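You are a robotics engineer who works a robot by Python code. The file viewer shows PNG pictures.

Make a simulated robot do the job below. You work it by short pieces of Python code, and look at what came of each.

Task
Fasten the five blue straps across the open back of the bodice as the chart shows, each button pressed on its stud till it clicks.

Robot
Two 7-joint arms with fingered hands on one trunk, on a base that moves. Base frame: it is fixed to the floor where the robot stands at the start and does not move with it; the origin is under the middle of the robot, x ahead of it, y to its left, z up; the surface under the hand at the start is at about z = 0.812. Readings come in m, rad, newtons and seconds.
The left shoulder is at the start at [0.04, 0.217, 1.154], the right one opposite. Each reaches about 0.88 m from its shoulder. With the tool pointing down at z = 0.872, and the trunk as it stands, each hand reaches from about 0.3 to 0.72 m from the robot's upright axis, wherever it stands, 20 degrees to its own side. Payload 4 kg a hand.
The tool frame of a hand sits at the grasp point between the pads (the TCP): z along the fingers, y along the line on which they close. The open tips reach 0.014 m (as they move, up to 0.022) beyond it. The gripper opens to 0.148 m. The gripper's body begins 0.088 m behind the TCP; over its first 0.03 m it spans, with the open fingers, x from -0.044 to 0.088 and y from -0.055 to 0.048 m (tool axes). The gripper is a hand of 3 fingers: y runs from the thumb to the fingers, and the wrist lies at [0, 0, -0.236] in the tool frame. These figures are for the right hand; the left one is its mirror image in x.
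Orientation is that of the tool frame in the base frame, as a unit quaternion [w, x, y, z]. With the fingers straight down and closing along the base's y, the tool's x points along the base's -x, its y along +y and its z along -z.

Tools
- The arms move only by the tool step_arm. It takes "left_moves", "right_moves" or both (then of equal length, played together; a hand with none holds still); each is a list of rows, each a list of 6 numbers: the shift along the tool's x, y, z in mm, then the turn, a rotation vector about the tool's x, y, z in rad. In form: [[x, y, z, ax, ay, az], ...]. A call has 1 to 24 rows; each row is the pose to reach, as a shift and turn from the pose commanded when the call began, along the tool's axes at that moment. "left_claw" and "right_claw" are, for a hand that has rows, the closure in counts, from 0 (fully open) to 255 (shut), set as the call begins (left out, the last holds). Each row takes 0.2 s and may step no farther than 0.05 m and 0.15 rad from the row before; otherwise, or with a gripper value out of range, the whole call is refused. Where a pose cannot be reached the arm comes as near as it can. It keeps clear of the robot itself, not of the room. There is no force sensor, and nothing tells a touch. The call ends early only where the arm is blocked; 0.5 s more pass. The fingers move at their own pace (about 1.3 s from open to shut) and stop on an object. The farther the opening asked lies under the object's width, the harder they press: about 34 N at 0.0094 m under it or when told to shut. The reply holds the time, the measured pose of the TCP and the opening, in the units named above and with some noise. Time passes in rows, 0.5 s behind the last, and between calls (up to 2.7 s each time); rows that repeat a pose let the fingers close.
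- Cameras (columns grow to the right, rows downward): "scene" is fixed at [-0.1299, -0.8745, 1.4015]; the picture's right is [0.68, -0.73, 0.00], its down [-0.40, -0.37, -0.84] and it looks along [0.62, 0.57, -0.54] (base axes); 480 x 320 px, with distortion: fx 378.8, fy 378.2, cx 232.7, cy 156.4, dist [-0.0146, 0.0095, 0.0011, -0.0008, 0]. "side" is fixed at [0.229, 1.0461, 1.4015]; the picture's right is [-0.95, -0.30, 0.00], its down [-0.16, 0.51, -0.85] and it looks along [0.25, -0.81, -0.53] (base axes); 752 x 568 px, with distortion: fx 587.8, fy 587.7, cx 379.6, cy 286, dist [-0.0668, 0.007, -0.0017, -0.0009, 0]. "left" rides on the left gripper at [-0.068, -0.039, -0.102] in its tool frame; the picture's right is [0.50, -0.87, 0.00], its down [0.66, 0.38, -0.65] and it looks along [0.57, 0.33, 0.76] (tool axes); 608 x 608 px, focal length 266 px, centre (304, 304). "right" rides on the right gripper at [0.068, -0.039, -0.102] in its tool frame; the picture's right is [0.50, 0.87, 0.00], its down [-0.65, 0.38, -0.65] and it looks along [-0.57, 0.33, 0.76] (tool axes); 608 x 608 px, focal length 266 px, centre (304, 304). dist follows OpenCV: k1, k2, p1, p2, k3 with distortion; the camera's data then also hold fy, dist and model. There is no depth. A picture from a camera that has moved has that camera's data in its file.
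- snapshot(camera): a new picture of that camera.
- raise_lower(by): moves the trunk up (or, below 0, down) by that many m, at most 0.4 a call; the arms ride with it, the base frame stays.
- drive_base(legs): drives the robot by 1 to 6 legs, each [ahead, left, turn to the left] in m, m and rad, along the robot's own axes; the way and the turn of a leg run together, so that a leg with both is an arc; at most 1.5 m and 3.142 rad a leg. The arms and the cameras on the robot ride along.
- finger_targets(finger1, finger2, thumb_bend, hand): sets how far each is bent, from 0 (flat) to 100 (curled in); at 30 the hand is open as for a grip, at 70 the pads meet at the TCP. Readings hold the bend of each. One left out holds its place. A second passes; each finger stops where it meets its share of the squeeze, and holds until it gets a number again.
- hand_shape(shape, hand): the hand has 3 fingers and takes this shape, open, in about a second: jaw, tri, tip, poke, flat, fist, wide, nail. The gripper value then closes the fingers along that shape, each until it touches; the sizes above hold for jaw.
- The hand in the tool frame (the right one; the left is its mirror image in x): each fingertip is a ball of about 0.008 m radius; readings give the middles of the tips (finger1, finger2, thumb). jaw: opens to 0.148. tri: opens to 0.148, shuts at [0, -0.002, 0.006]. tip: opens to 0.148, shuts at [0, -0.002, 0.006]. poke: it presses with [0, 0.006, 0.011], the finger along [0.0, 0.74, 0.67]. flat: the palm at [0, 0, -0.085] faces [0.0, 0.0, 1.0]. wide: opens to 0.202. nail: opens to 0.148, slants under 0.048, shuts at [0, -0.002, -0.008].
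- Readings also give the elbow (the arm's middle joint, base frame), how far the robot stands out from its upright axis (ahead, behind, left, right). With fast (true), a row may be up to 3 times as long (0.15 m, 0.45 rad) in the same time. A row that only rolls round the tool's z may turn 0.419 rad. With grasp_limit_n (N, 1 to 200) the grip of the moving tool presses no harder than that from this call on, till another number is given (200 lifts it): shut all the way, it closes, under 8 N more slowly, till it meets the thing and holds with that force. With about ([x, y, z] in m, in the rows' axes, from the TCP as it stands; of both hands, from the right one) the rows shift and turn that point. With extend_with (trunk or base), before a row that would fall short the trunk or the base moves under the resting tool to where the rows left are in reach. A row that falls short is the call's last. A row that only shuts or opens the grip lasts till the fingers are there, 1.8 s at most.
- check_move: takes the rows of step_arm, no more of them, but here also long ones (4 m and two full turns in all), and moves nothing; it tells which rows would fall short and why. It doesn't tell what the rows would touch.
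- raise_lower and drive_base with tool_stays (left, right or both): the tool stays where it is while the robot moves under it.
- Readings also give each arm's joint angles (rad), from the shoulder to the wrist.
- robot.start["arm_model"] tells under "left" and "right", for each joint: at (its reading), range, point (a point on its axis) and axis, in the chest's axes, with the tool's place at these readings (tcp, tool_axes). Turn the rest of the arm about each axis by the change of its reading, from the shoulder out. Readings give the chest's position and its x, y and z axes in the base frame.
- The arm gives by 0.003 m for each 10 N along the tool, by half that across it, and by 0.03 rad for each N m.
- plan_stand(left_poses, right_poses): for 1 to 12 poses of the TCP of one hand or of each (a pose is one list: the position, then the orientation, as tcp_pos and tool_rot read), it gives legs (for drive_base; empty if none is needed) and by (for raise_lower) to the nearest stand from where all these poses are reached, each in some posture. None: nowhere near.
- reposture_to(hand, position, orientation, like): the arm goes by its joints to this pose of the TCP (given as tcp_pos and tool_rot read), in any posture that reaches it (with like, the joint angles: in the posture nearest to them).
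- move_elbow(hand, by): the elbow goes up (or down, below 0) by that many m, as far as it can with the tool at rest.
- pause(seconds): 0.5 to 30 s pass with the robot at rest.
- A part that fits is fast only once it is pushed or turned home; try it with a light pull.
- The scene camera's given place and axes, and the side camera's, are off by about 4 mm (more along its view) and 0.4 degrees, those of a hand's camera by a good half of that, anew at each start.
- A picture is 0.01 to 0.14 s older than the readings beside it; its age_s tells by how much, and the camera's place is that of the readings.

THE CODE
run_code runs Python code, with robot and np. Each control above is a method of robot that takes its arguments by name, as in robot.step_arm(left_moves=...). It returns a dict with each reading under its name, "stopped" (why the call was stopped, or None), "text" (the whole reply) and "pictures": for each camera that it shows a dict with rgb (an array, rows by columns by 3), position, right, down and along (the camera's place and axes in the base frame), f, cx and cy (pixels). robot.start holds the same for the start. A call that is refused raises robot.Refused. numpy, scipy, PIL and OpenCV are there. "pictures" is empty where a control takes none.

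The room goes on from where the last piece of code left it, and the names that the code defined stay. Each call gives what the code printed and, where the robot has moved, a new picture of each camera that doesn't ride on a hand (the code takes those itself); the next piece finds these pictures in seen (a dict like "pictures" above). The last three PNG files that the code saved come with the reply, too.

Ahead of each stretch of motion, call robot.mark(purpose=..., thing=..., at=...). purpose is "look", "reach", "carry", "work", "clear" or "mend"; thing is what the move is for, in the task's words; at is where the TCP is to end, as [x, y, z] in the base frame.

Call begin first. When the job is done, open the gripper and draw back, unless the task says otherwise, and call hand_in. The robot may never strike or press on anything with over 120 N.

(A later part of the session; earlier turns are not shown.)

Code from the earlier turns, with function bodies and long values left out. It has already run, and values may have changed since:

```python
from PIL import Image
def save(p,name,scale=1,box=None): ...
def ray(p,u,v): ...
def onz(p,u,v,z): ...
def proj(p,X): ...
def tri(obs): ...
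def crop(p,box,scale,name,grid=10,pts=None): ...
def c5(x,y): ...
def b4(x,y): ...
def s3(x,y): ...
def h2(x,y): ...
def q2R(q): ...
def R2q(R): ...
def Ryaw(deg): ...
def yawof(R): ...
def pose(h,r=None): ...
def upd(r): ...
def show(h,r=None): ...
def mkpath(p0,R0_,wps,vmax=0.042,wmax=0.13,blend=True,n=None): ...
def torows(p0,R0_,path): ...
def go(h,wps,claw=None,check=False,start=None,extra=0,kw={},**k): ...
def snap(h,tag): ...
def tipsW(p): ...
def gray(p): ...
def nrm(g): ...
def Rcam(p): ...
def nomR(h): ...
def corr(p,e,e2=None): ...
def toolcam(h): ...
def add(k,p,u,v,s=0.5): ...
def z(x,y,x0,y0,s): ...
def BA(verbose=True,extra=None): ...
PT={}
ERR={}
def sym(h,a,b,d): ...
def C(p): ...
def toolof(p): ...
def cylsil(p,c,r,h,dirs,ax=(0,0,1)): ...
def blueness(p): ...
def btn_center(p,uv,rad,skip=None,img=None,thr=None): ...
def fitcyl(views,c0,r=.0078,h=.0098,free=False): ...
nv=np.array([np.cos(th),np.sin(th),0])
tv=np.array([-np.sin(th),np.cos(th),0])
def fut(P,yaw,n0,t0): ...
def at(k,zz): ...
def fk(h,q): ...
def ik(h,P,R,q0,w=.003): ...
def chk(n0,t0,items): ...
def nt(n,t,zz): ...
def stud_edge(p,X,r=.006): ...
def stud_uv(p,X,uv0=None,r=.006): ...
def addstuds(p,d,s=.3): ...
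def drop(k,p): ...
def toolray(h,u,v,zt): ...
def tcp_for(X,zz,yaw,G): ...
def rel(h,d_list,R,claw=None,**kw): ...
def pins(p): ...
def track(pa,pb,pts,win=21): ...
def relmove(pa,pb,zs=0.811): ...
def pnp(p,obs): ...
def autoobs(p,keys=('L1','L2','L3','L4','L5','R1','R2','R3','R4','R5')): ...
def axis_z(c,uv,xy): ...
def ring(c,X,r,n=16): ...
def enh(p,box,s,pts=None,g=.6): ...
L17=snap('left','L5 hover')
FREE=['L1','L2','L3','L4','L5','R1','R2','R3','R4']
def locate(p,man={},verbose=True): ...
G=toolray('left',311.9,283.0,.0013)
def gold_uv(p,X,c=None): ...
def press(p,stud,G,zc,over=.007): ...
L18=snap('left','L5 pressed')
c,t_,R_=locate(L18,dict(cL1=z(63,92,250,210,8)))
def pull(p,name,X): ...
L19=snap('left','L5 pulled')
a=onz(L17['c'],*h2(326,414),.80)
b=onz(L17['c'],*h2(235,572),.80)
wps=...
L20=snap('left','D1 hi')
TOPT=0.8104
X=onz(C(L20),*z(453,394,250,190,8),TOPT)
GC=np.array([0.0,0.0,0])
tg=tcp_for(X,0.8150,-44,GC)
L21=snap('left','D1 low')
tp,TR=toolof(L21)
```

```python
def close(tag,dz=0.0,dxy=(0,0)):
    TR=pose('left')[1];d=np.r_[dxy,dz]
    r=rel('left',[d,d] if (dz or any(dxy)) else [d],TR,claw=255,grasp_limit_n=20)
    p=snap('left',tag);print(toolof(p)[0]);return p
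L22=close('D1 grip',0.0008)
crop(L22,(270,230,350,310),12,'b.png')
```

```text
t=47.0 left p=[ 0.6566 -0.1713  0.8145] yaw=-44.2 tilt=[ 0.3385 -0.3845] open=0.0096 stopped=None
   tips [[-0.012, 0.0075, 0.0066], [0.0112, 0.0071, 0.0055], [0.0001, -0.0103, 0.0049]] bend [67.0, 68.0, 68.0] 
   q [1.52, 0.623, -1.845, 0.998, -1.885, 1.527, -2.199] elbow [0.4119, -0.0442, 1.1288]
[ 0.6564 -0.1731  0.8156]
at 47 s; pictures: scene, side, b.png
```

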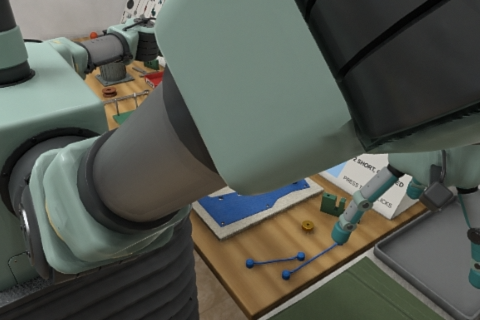

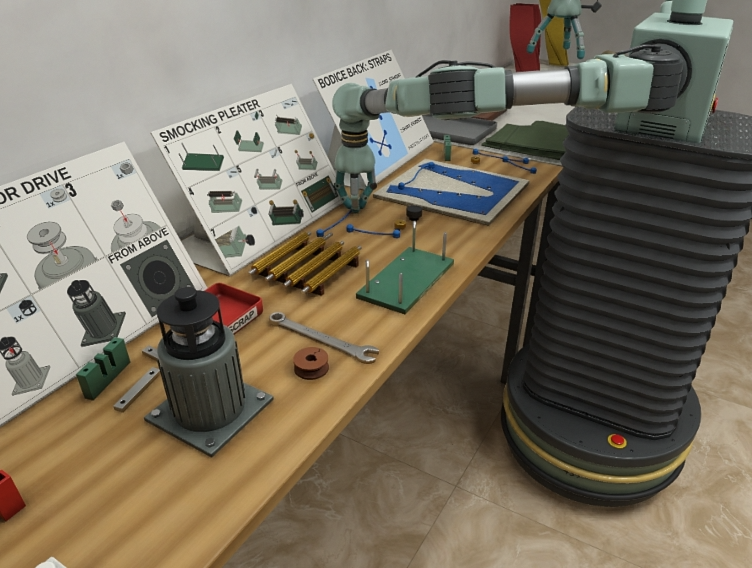

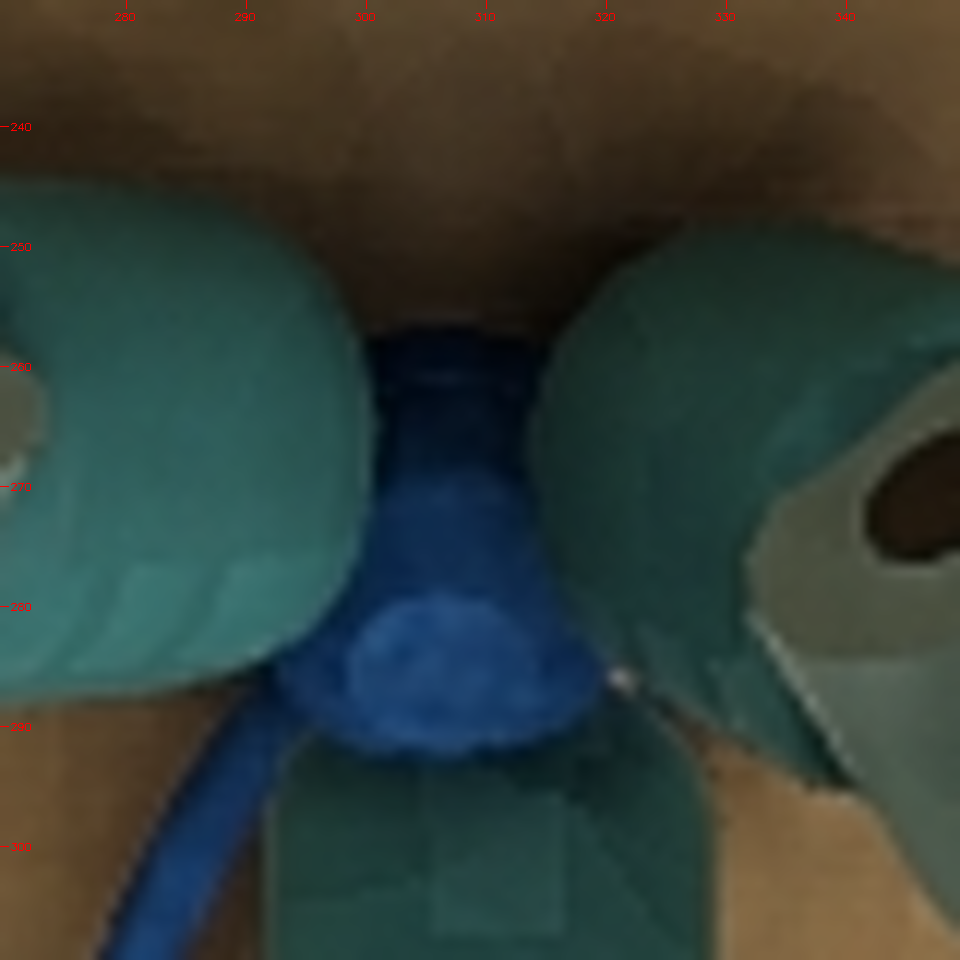

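```python
robot.mark(purpose='carry',thing='medium blue strap',at=[0.4936,-0.436,0.829])
tp,TR=toolof(L22)
land=nt(0.535,-0.222,0);Y=-20
G=toolray('left',306.3,285.2,0.0);print(G)
wps=[(tp+[-0.002,0,0.07],Ryaw(-44)),(np.r_[tp[:2]+[-0.02,-0.005],1.0],Ryaw(-40)),(nt(0.59,-0.15,1.02),Ryaw(-30)),(land+[0,0,1.005],Ryaw(-24)),(land+[0,0,0.95],Ryaw(-22)),(at('R4',0.885)+[0,0.01,0],Ryaw(Y)),tcp_for(PT['R4'],0.853,Y,G)]
path=mkpath(tp,TR,wps,vmax=0.032);print(len(path))
r=go('left',wps,start=(tp,TR),vmax=0.032)
L23=snap('left','R4 hover');c,t_,R_=locate(L23)
crop(L23,(260,210,360,310),10,'b.png',pts=ring(c,PT['R4'],.0064));save(L23,'a.png',2)
```

```text
[-0.0005  0.0014  0.    ]
22
t=52.0 left p=[ 0.4923 -0.4369  0.8517] yaw=-20.0 tilt=[0.0598 0.3384] open=0.0096 stopped=None
   tips [[-0.012, 0.0075, 0.0066], [0.0104, 0.0048, 0.0057], [0.0004, -0.0097, 0.0056]] bend [67.0, 68.0, 68.0] 
   q [1.552, 0.286, -1.74, 1.52, -2.091, 1.677, -0.962] elbow [0.4317, -0.1686, 1.1397]
['L2', 'R1', 'R2', 'R4', 'pinL', 'pinR'] tool [ 0.4926 -0.4369  0.8509] cam-reading [ 0.4917 -0.4382  0.8505] res [ 0.3  0.  -0.  -0.1  0.  -0.1 -0.1  0.4 -0.1 -0.2 -0.  -0. ]
at 52 s; pictures: scene, side, b.png, a.png
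```

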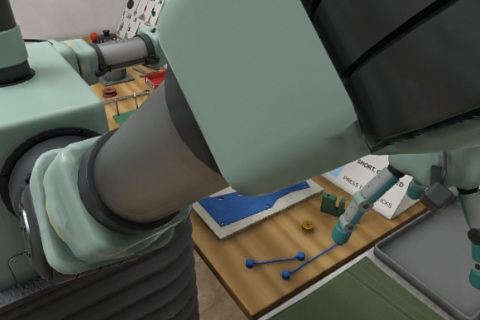

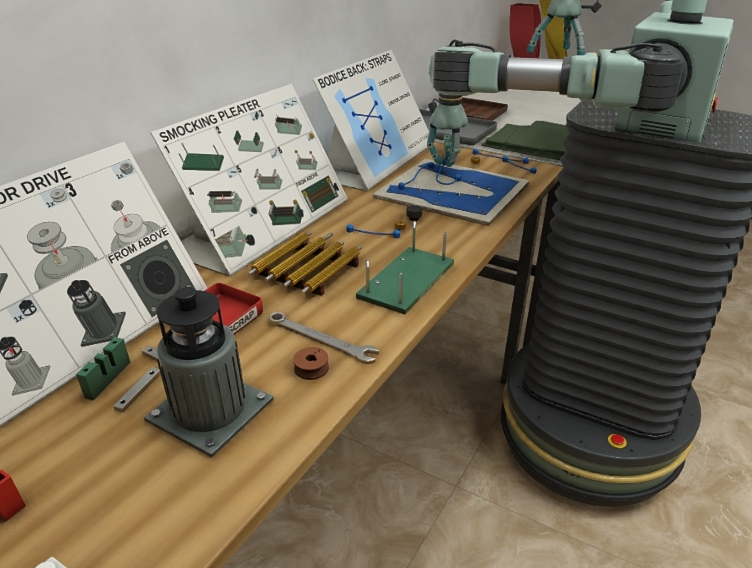

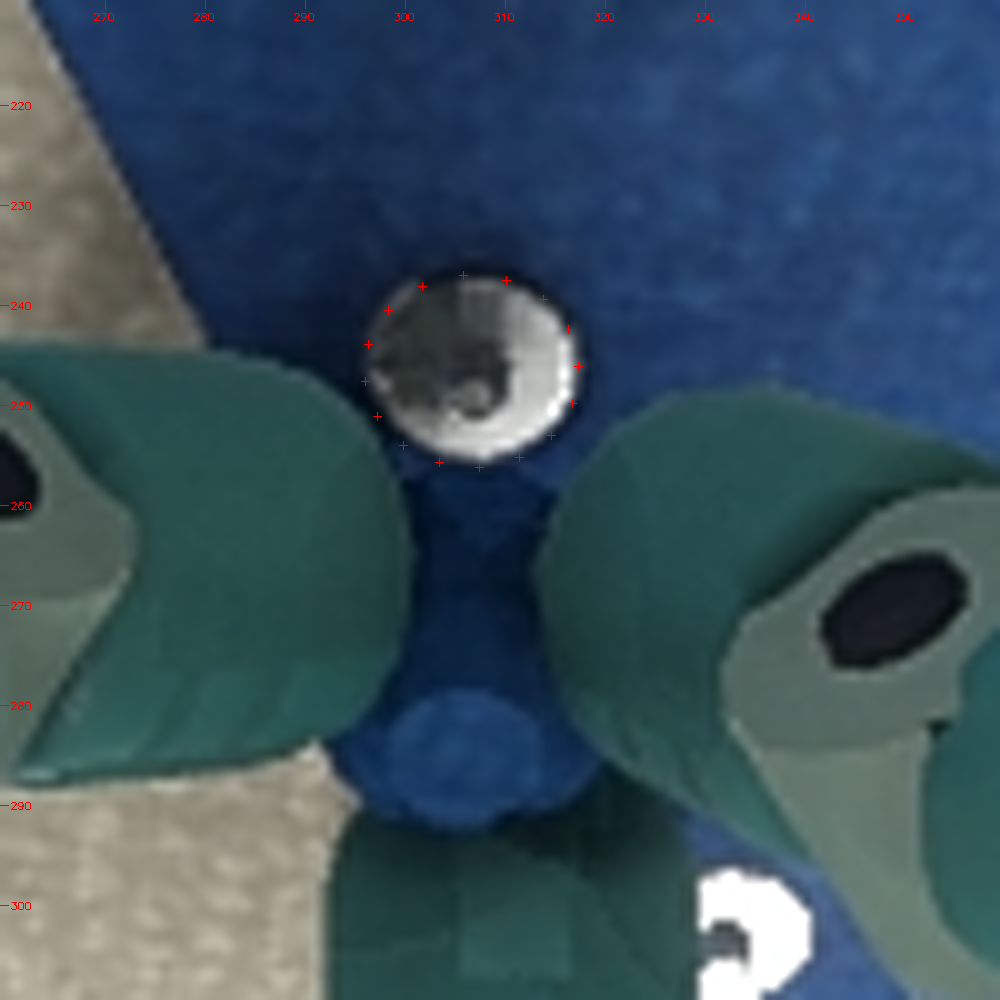

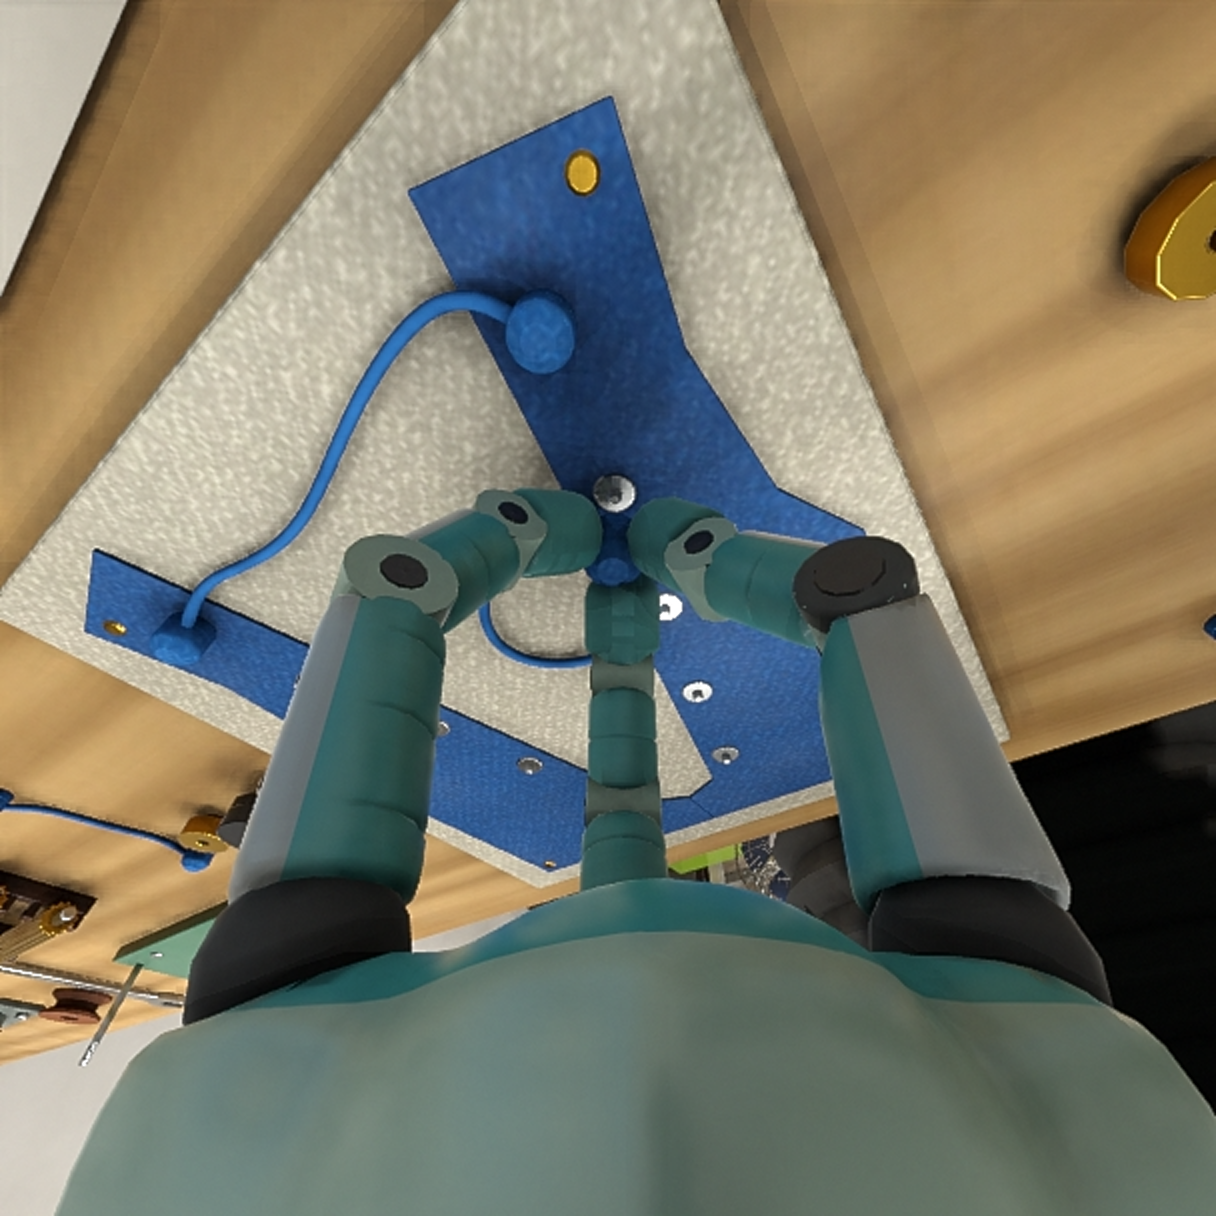

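```python
G=toolray('left',306.0,285.0,0.0);print('button',t_+R_.apply(G),PT['R4'])
sdc=corr(seen['side'],ERR['side']);scc=corr(seen['scene'],ERR['scene'])
crop(seen['side'],(400,140,500,210),12,'a.png',pts=[proj(sdc,PT[k]) for k in('L3','R3','R2','L4')])
crop(seen['scene'],(190,160,320,230),9,'b.png',pts=[proj(scc,PT[k]) for k in('L3','R3','R2','L4')])
```

```text
button [ 0.4937 -0.4358  0.8509] [ 0.4936 -0.4361  0.8136]
at 52 s; pictures: a.png, b.png
```

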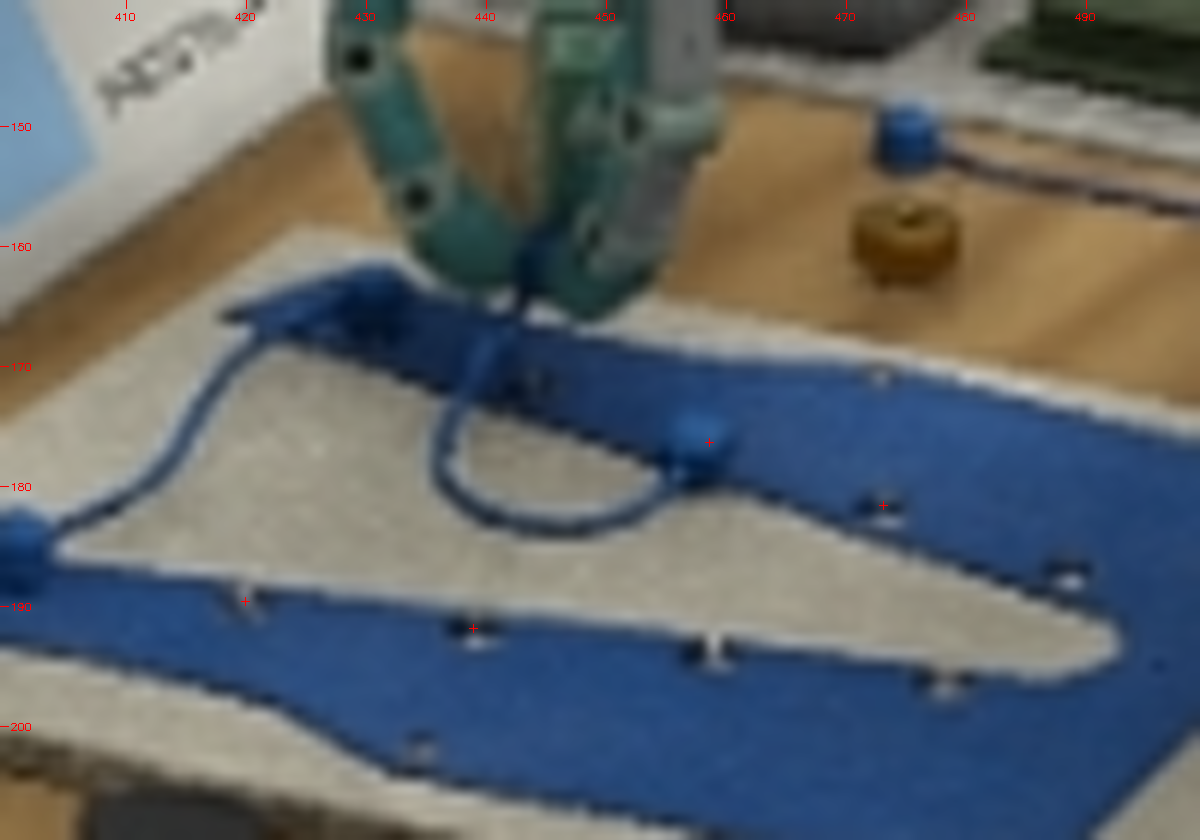

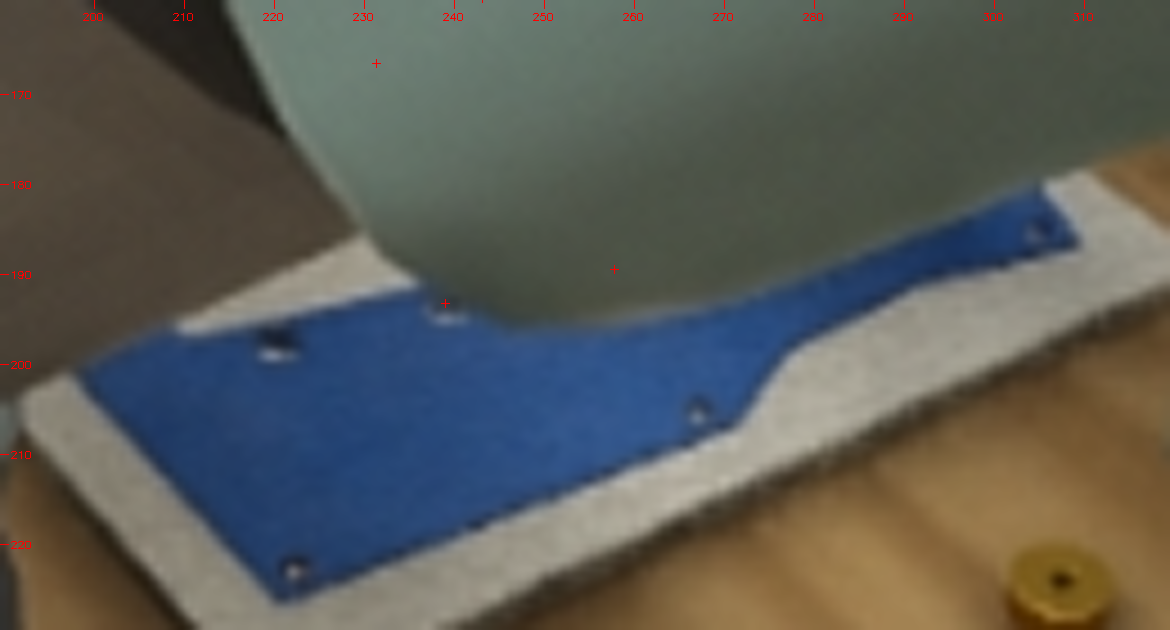

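```python
D2b=onz(sdc,*z(700,447,400,140,12),0.819);print('free end',D2b,np.linalg.norm((D2b-PT['R4'])[:2]))
robot.mark(purpose='work',thing='button of the medium strap onto the fourth right stud',at=[0.4926,-0.437,0.829])
press(L23,'R4',G,0.8295)
L24=snap('left','R4 pressed');FREE.remove('R4');c,t_,R_=locate(L24);print('button',t_+R_.apply(G))
pull(L24,'fourth right stud',PT['R4'])
L25=snap('left','R4 pulled');c2,t2,R2=locate(L25)
def pair(pa,pb,k,name='b.png'):
    ims=[enh(p,(280,245,340,305),9,[proj(p['c'],PT[k]+[0,0,.0143])],g=.8) for p in(pa,pb)]
    Image.fromarray(np.hstack(ims)).save(name)
pair(L24,L25,'R4')
```

```text
free end [ 0.4498 -0.3957  0.819 ] 0.059654776541366854
correction [-0.1152 -0.3859  0.    ] drop 0.02135914222572577
t=53.8 left p=[ 0.4938 -0.4399  0.8291] yaw=-20.1 tilt=[0.1328 0.0927] open=0.0096 stopped=None
   tips [[-0.0124, 0.0081, 0.0049], [0.0104, 0.0048, 0.0057], [0.0004, -0.0097, 0.0056]] bend [67.0, 69.0, 68.0] 
   q [1.51, 0.279, -1.752, 1.503, -2.114, 1.635, -0.951] elbow [0.4276, -0.1673, 1.1264]
['L2', 'R1', 'R2', 'R3', 'pinL', 'pinR'] tool [ 0.4929 -0.4381  0.8279] cam-reading [ 0.4937 -0.4393  0.8288] res [ 0.3 -0.   0.1 -0.1 -0.1  0.  -0.1  0.1 -0.1 -0.1  0.   0. ]
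button [ 0.494  -0.4369  0.8279]
t=55.4 left p=[ 0.494  -0.4378  0.839 ] yaw=-19.9 tilt=[-0.0534  0.3584] open=0.0086 stopped=None
   tips [[-0.0121, 0.0069, 0.0064], [0.0095, 0.0043, 0.0047], [-0.0008, -0.0118, 0.0059]] bend [67.0, 69.0, 68.0] 
   q [1.527, 0.283, -1.751, 1.51, -2.101, 1.651, -0.953] elbow [0.432, -0.1704, 1.1295]
['L2', 'R1', 'R2', 'R3', 'pinL', 'pinR'] tool [ 0.4929 -0.4371  0.836 ] cam-reading [ 0.4937 -0.4382  0.8364] res [-0.1  0.1 -0.1 -0.1  0.2 -0.1  0.2  0.1 -0.  -0.1 -0.1  0. ]
at 55 s; pictures: scene, side, b.png
```

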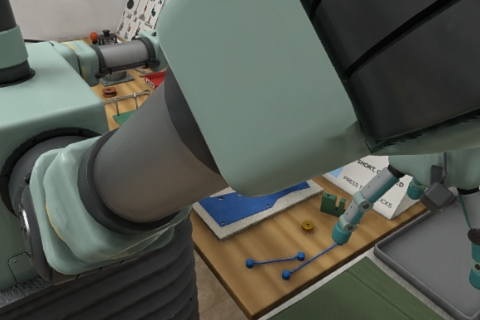

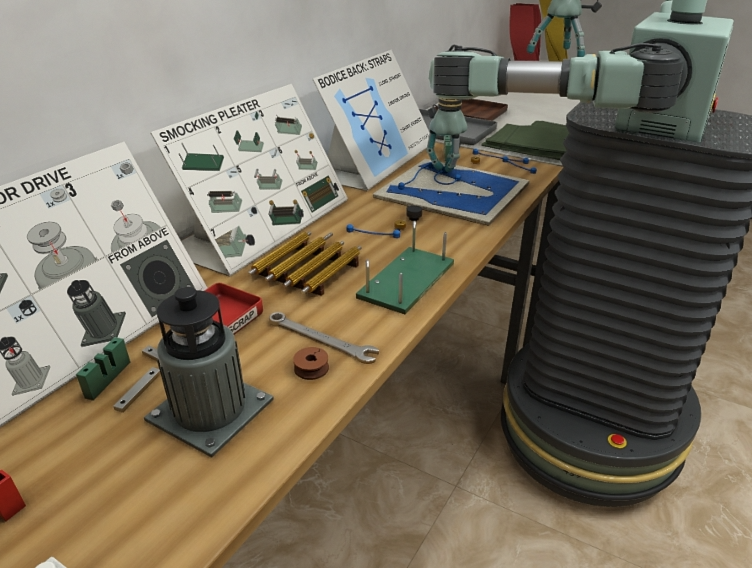

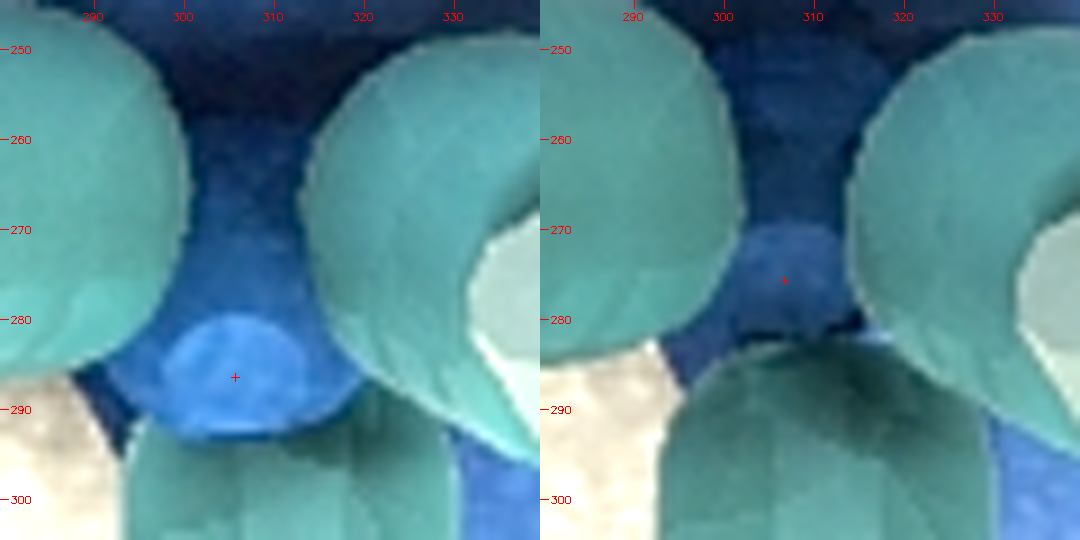

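```python
robot.mark(purpose='reach',thing='free button of the medium strap',at=[0.450,-0.396,0.829])
tp,TR=L25['t'],L25['TR']
r=go('left',[(tp+[-0.004,0.004,0.022],Ryaw(-26)),tcp_for(D2b,0.868,-56,GC)],start=toolof(L25),claw=204,vmax=0.025,kw=dict(grasp_limit_n=20))
L26=snap('left','D2 hi');c,t_,R_=locate(L26)
crop(L26,(260,190,360,290),10,'b.png',pts=[proj(c,D2b)]);save(L26,'a.png',2)
```

```text
t=57.4 left p=[ 0.4473 -0.3935  0.8678] yaw=-55.9 tilt=[ 0.2024 -0.1075] open=0.0298 stopped=None
   tips [[-0.02, 0.0114, 0.0062], [0.0188, 0.0108, 0.006], [-0.0002, -0.0221, 0.0057]] bend [62.0, 62.0, 62.0] 
   q [1.637, 0.417, -1.798, 1.819, -2.054, 1.627, -1.408] elbow [0.4273, -0.1184, 1.1626]
['L1', 'L3', 'L4', 'R3', 'pin', 'pinM'] tool [ 0.4475 -0.395   0.8672] cam-reading [ 0.4474 -0.3962  0.8676] res [-0.1  0.1 -0.1  0.3  0.2 -0.1 -0.  -0.1  0.   0.   0.  -0.1]
at 57 s; pictures: scene, side, b.png, a.png
```

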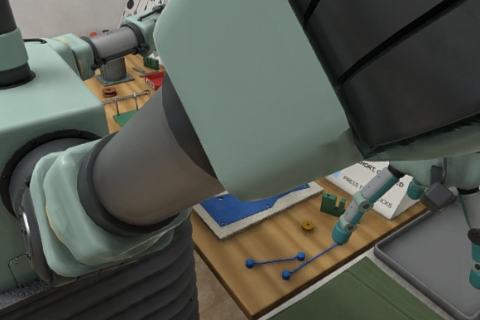

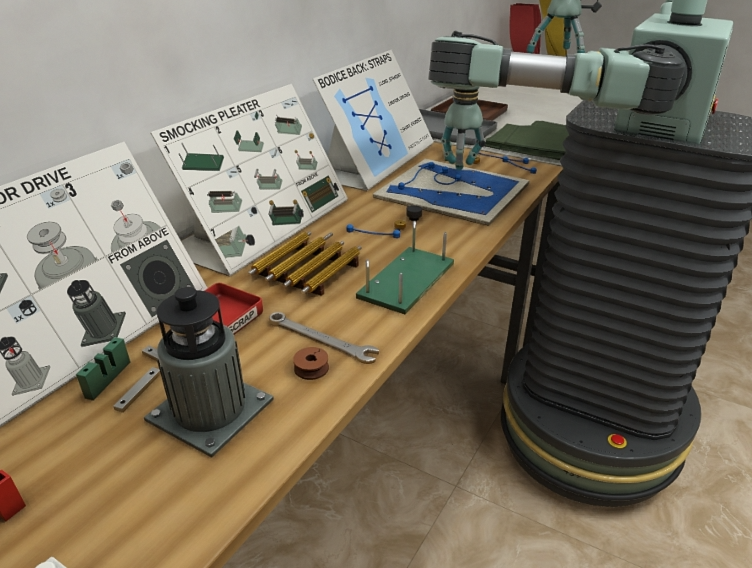

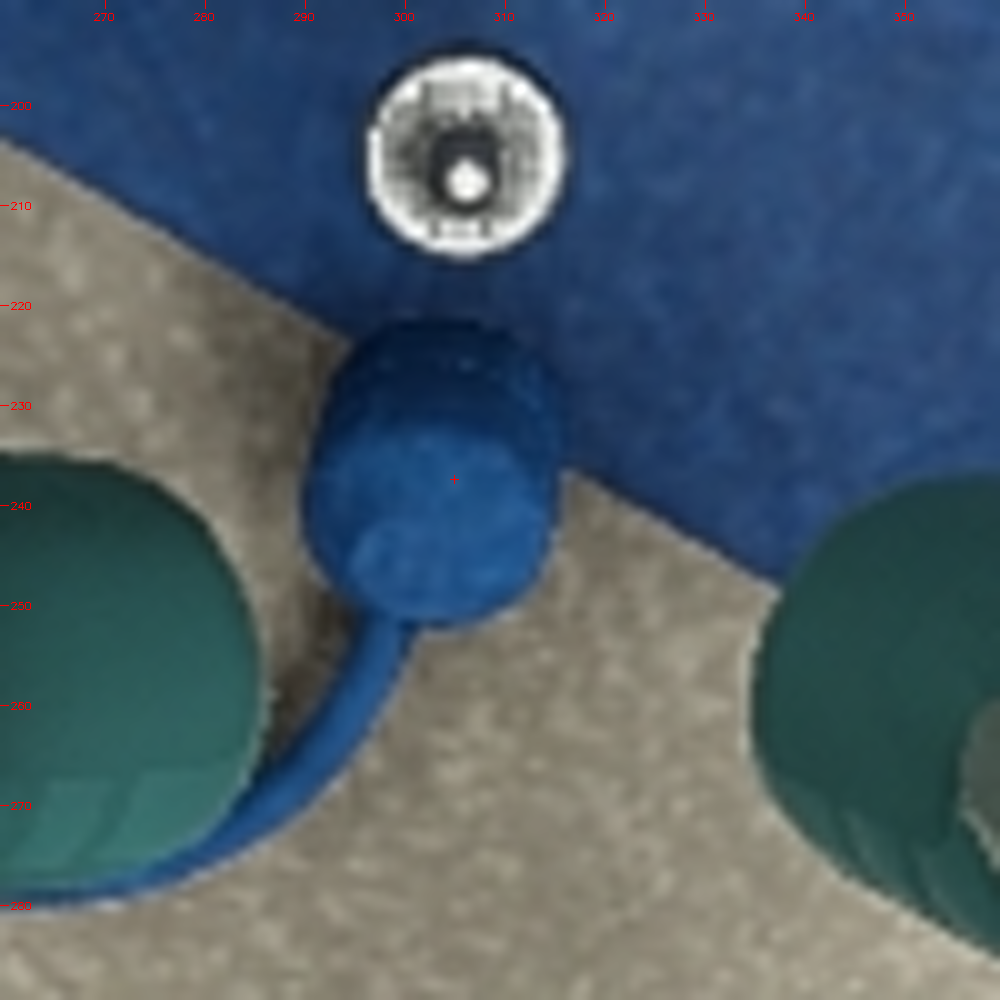

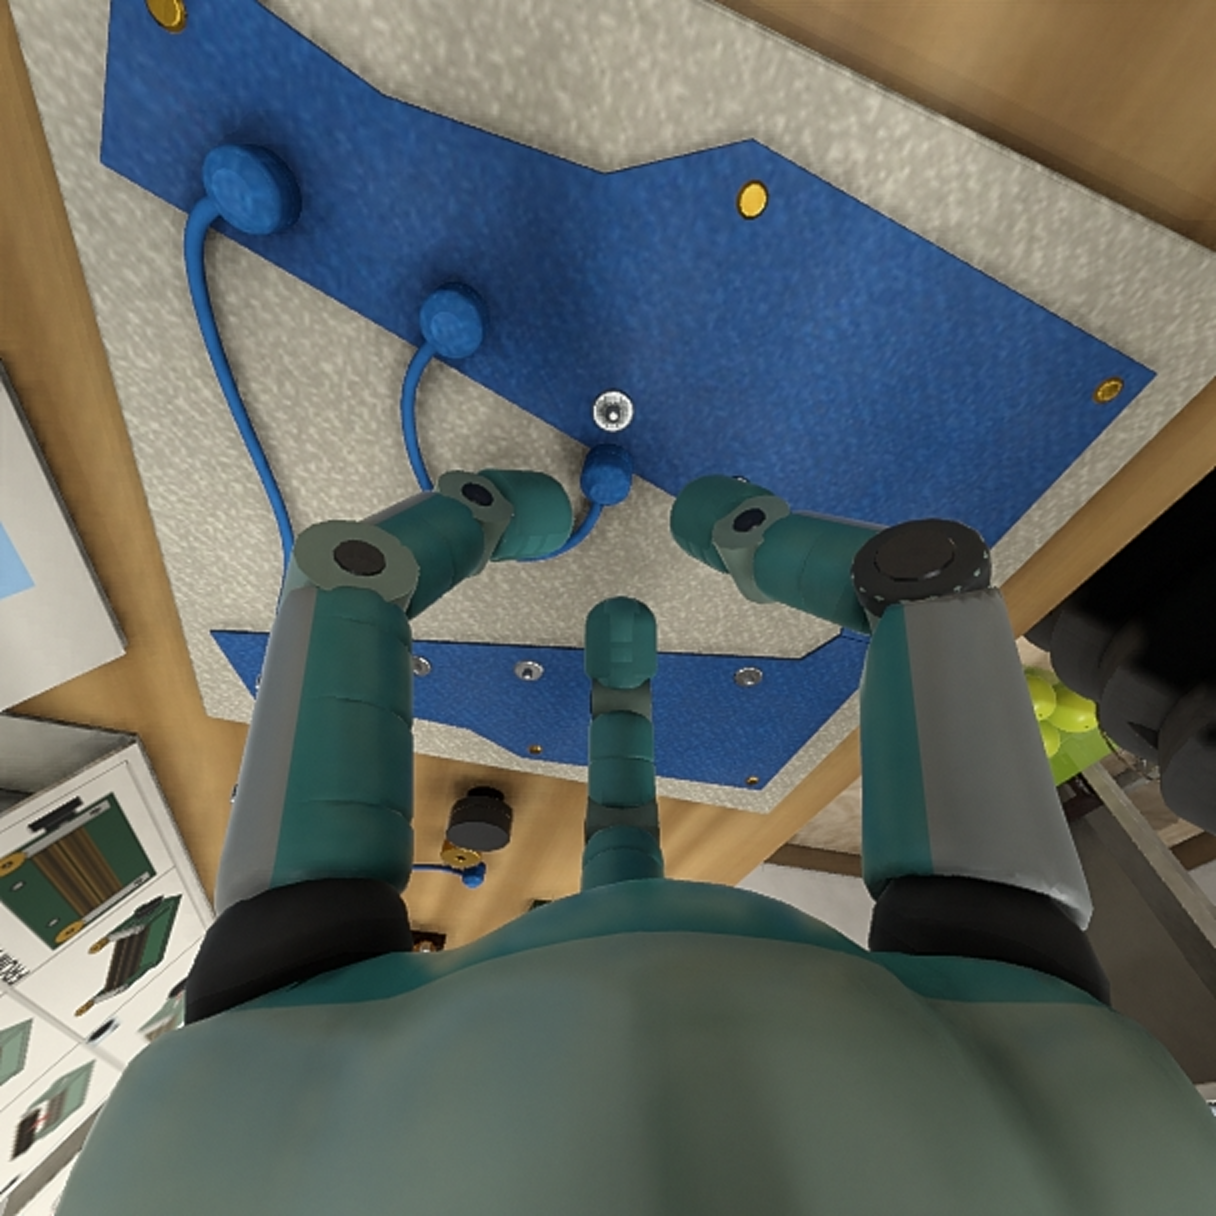

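```python
zp=np.mean([PT[k][2] for k in('pin','pinL','pinR','pinM')]);print(zp)
for k,uv in(('pinN',h2(752,199)),('pinO',h2(1109,389))):
    PT[k]=onz(c,*uv,zp);PT[k]=onz(c,*gold_uv(L26,PT[k],c),zp);print(k,PT[k])
X=onz(c,302.4,241.2,0.8225);print(X)
def down(p,X,zz,yaw):
    tg=tcp_for(X,zz,yaw,GC);st=(p['t'],p['TR']) if 't' in p else toolof(p)
    return go('left',[(tg[0]+[0,0,.012],tg[1]),tg],start=st,vmax=0.014)
down(L26,X,0.8278,-56)
L27=snap('left','D2 low');c,t_,R_=locate(L27)
crop(L27,(260,230,360,330),10,'b.png',pts=[proj(c,X)])
```

```text
0.8127701485525882
pinN [ 0.4214 -0.4663  0.8128]
pinO [ 0.3074 -0.4306  0.8128]
[ 0.4513 -0.3948  0.8225]
t=58.9 left p=[ 0.4515 -0.3951  0.8293] yaw=-55.9 tilt=[0.0063 0.2562] open=0.0298 stopped=None
   tips [[-0.02, 0.0114, 0.0062], [0.0188, 0.0108, 0.006], [-0.0002, -0.0221, 0.0057]] bend [62.0, 62.0, 62.0] 
   q [1.566, 0.407, -1.829, 1.778, -2.098, 1.569, -1.4] elbow [0.4302, -0.1242, 1.1361]
['L1', 'L3', 'R3', 'pinM', 'pinN'] tool [ 0.4515 -0.3943  0.8277] cam-reading [ 0.4511 -0.3955  0.8278] res [-0.2  0.1  0.1  0.2 -0.1 -0.3  0.1 -0.2  0.1  0.1]
at 59 s; pictures: scene, side, b.png
```

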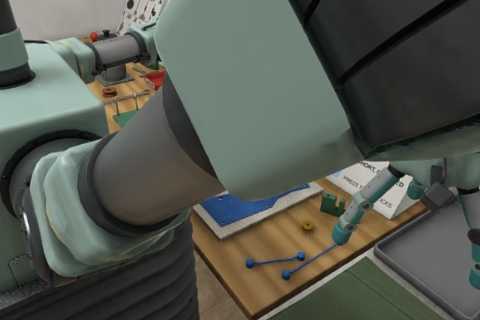

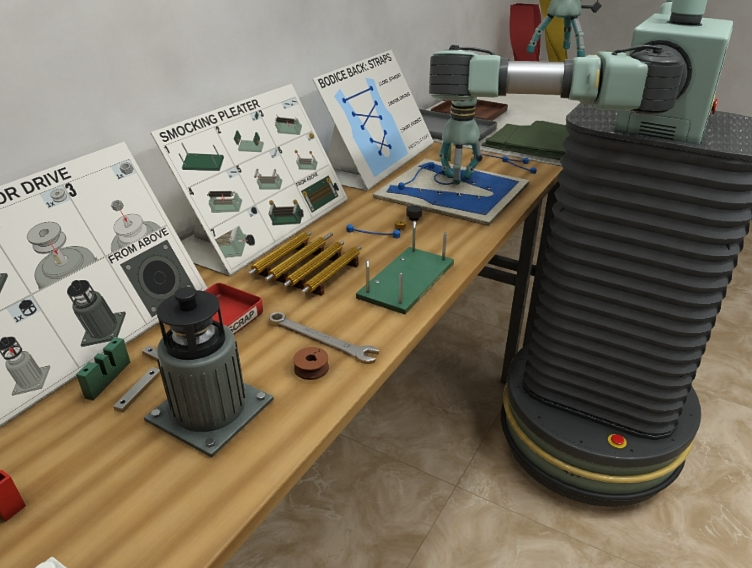

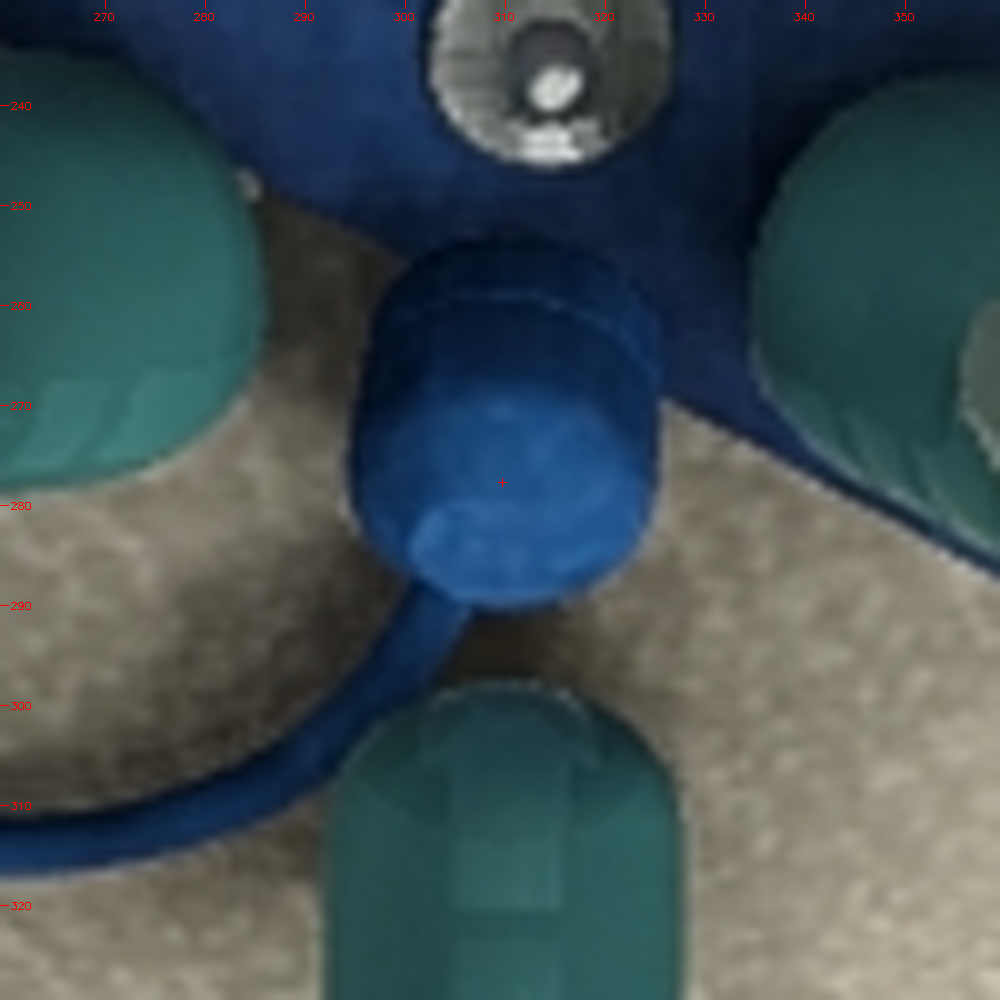

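```python
L28=close('D2 grip',0.0)
Image.fromarray(np.hstack([enh(p,(280,245,340,305),10,g=.8) for p in (L28,L22)])).save('b.png')
```

```text
t=60.1 left p=[ 0.4515 -0.395   0.8295] yaw=-55.9 tilt=[0.0538 0.1012] open=0.0098 stopped=None
   tips [[-0.0123, 0.0075, 0.006], [0.0101, 0.0052, 0.0056], [0.0005, -0.0129, 0.0057]] bend [67.0, 68.0, 67.0] 
   q [1.566, 0.407, -1.829, 1.778, -2.098, 1.569, -1.4] elbow [0.4302, -0.1242, 1.1361]
[ 0.4512 -0.3952  0.828 ]
at 60 s; pictures: scene, side, b.png
```

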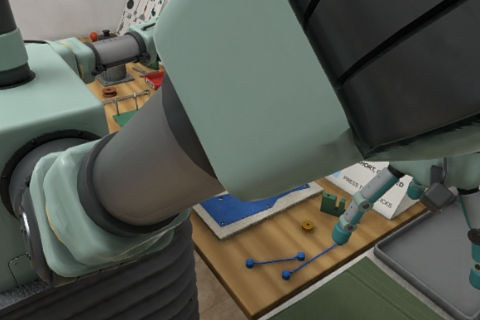

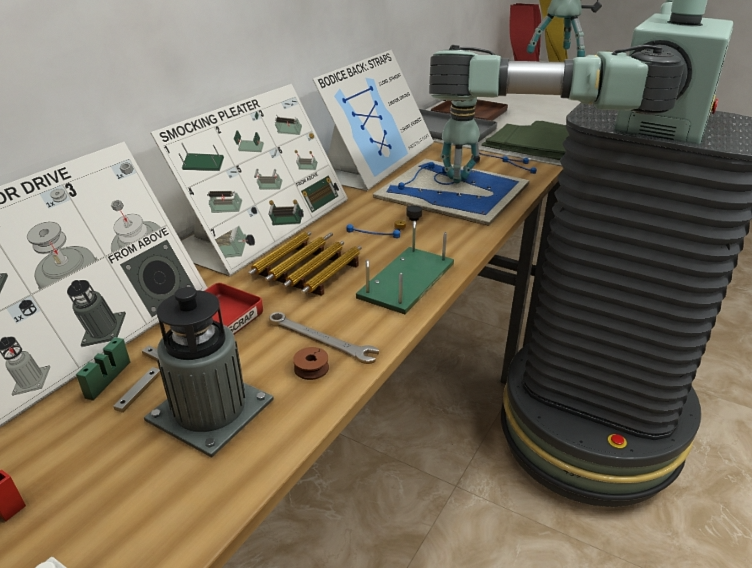

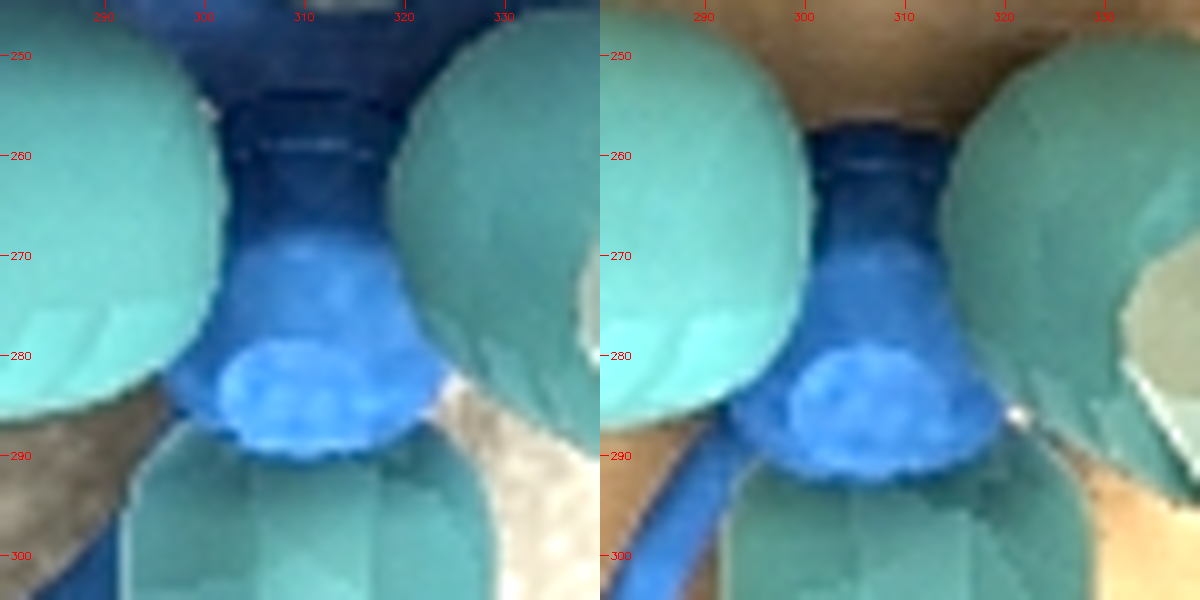

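```python
robot.mark(purpose='carry',thing='free button of the medium strap',at=[0.4787,-0.2973,0.829])
tocam=np.array([-np.cos(np.pi/6),-.5,0]);rgt=np.array([.5,-np.cos(np.pi/6),0])
G=toolray('left',309.1,284.0,0.0005)+tocam*.0013+rgt*.00075;print(G)
tp,TR=toolof(L28);Y=-56
tg=tcp_for(PT['L3'],0.852,Y,G)
r=go('left',[(tp+[0.002,0.006,0.024],TR),(tg[0]+[-0.003,-0.012,0.003],tg[1]),tg],start=(tp,TR),vmax=0.024)
L29=snap('left','L3 hover');c,t_,R_=locate(L29);print('button',t_+R_.apply(G),PT['L3'])
crop(L29,(260,210,360,310),10,'b.png',pts=ring(c,PT['L3'],.0064));save(L29,'a.png',2)
```

```text
[-0.0009 -0.0013  0.0005]
t=62.3 left p=[ 0.4804 -0.2959  0.8535] yaw=-55.8 tilt=[-0.3514  0.3157] open=0.0098 stopped=None
   tips [[-0.0108, 0.0063, 0.0061], [0.0101, 0.0052, 0.0056], [-0.0003, -0.0129, 0.0048]] bend [67.0, 69.0, 67.0] 
   q [1.648, 0.654, -1.868, 1.855, -2.046, 1.571, -1.588] elbow [0.4074, -0.0323, 1.1627]
['L1', 'L2', 'L4', 'R1', 'R2', 'pinL'] tool [ 0.4796 -0.296   0.8524] cam-reading [ 0.4808 -0.2959  0.8523] res [-0.1  0.2 -0.1  0.2  0.2 -0.7 -0.2 -0.   0.2 -0.1 -0.   0.3]
button [ 0.479  -0.2975  0.8519] [ 0.4787 -0.2972  0.8137]
at 62 s; pictures: scene, side, b.png, a.png
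```

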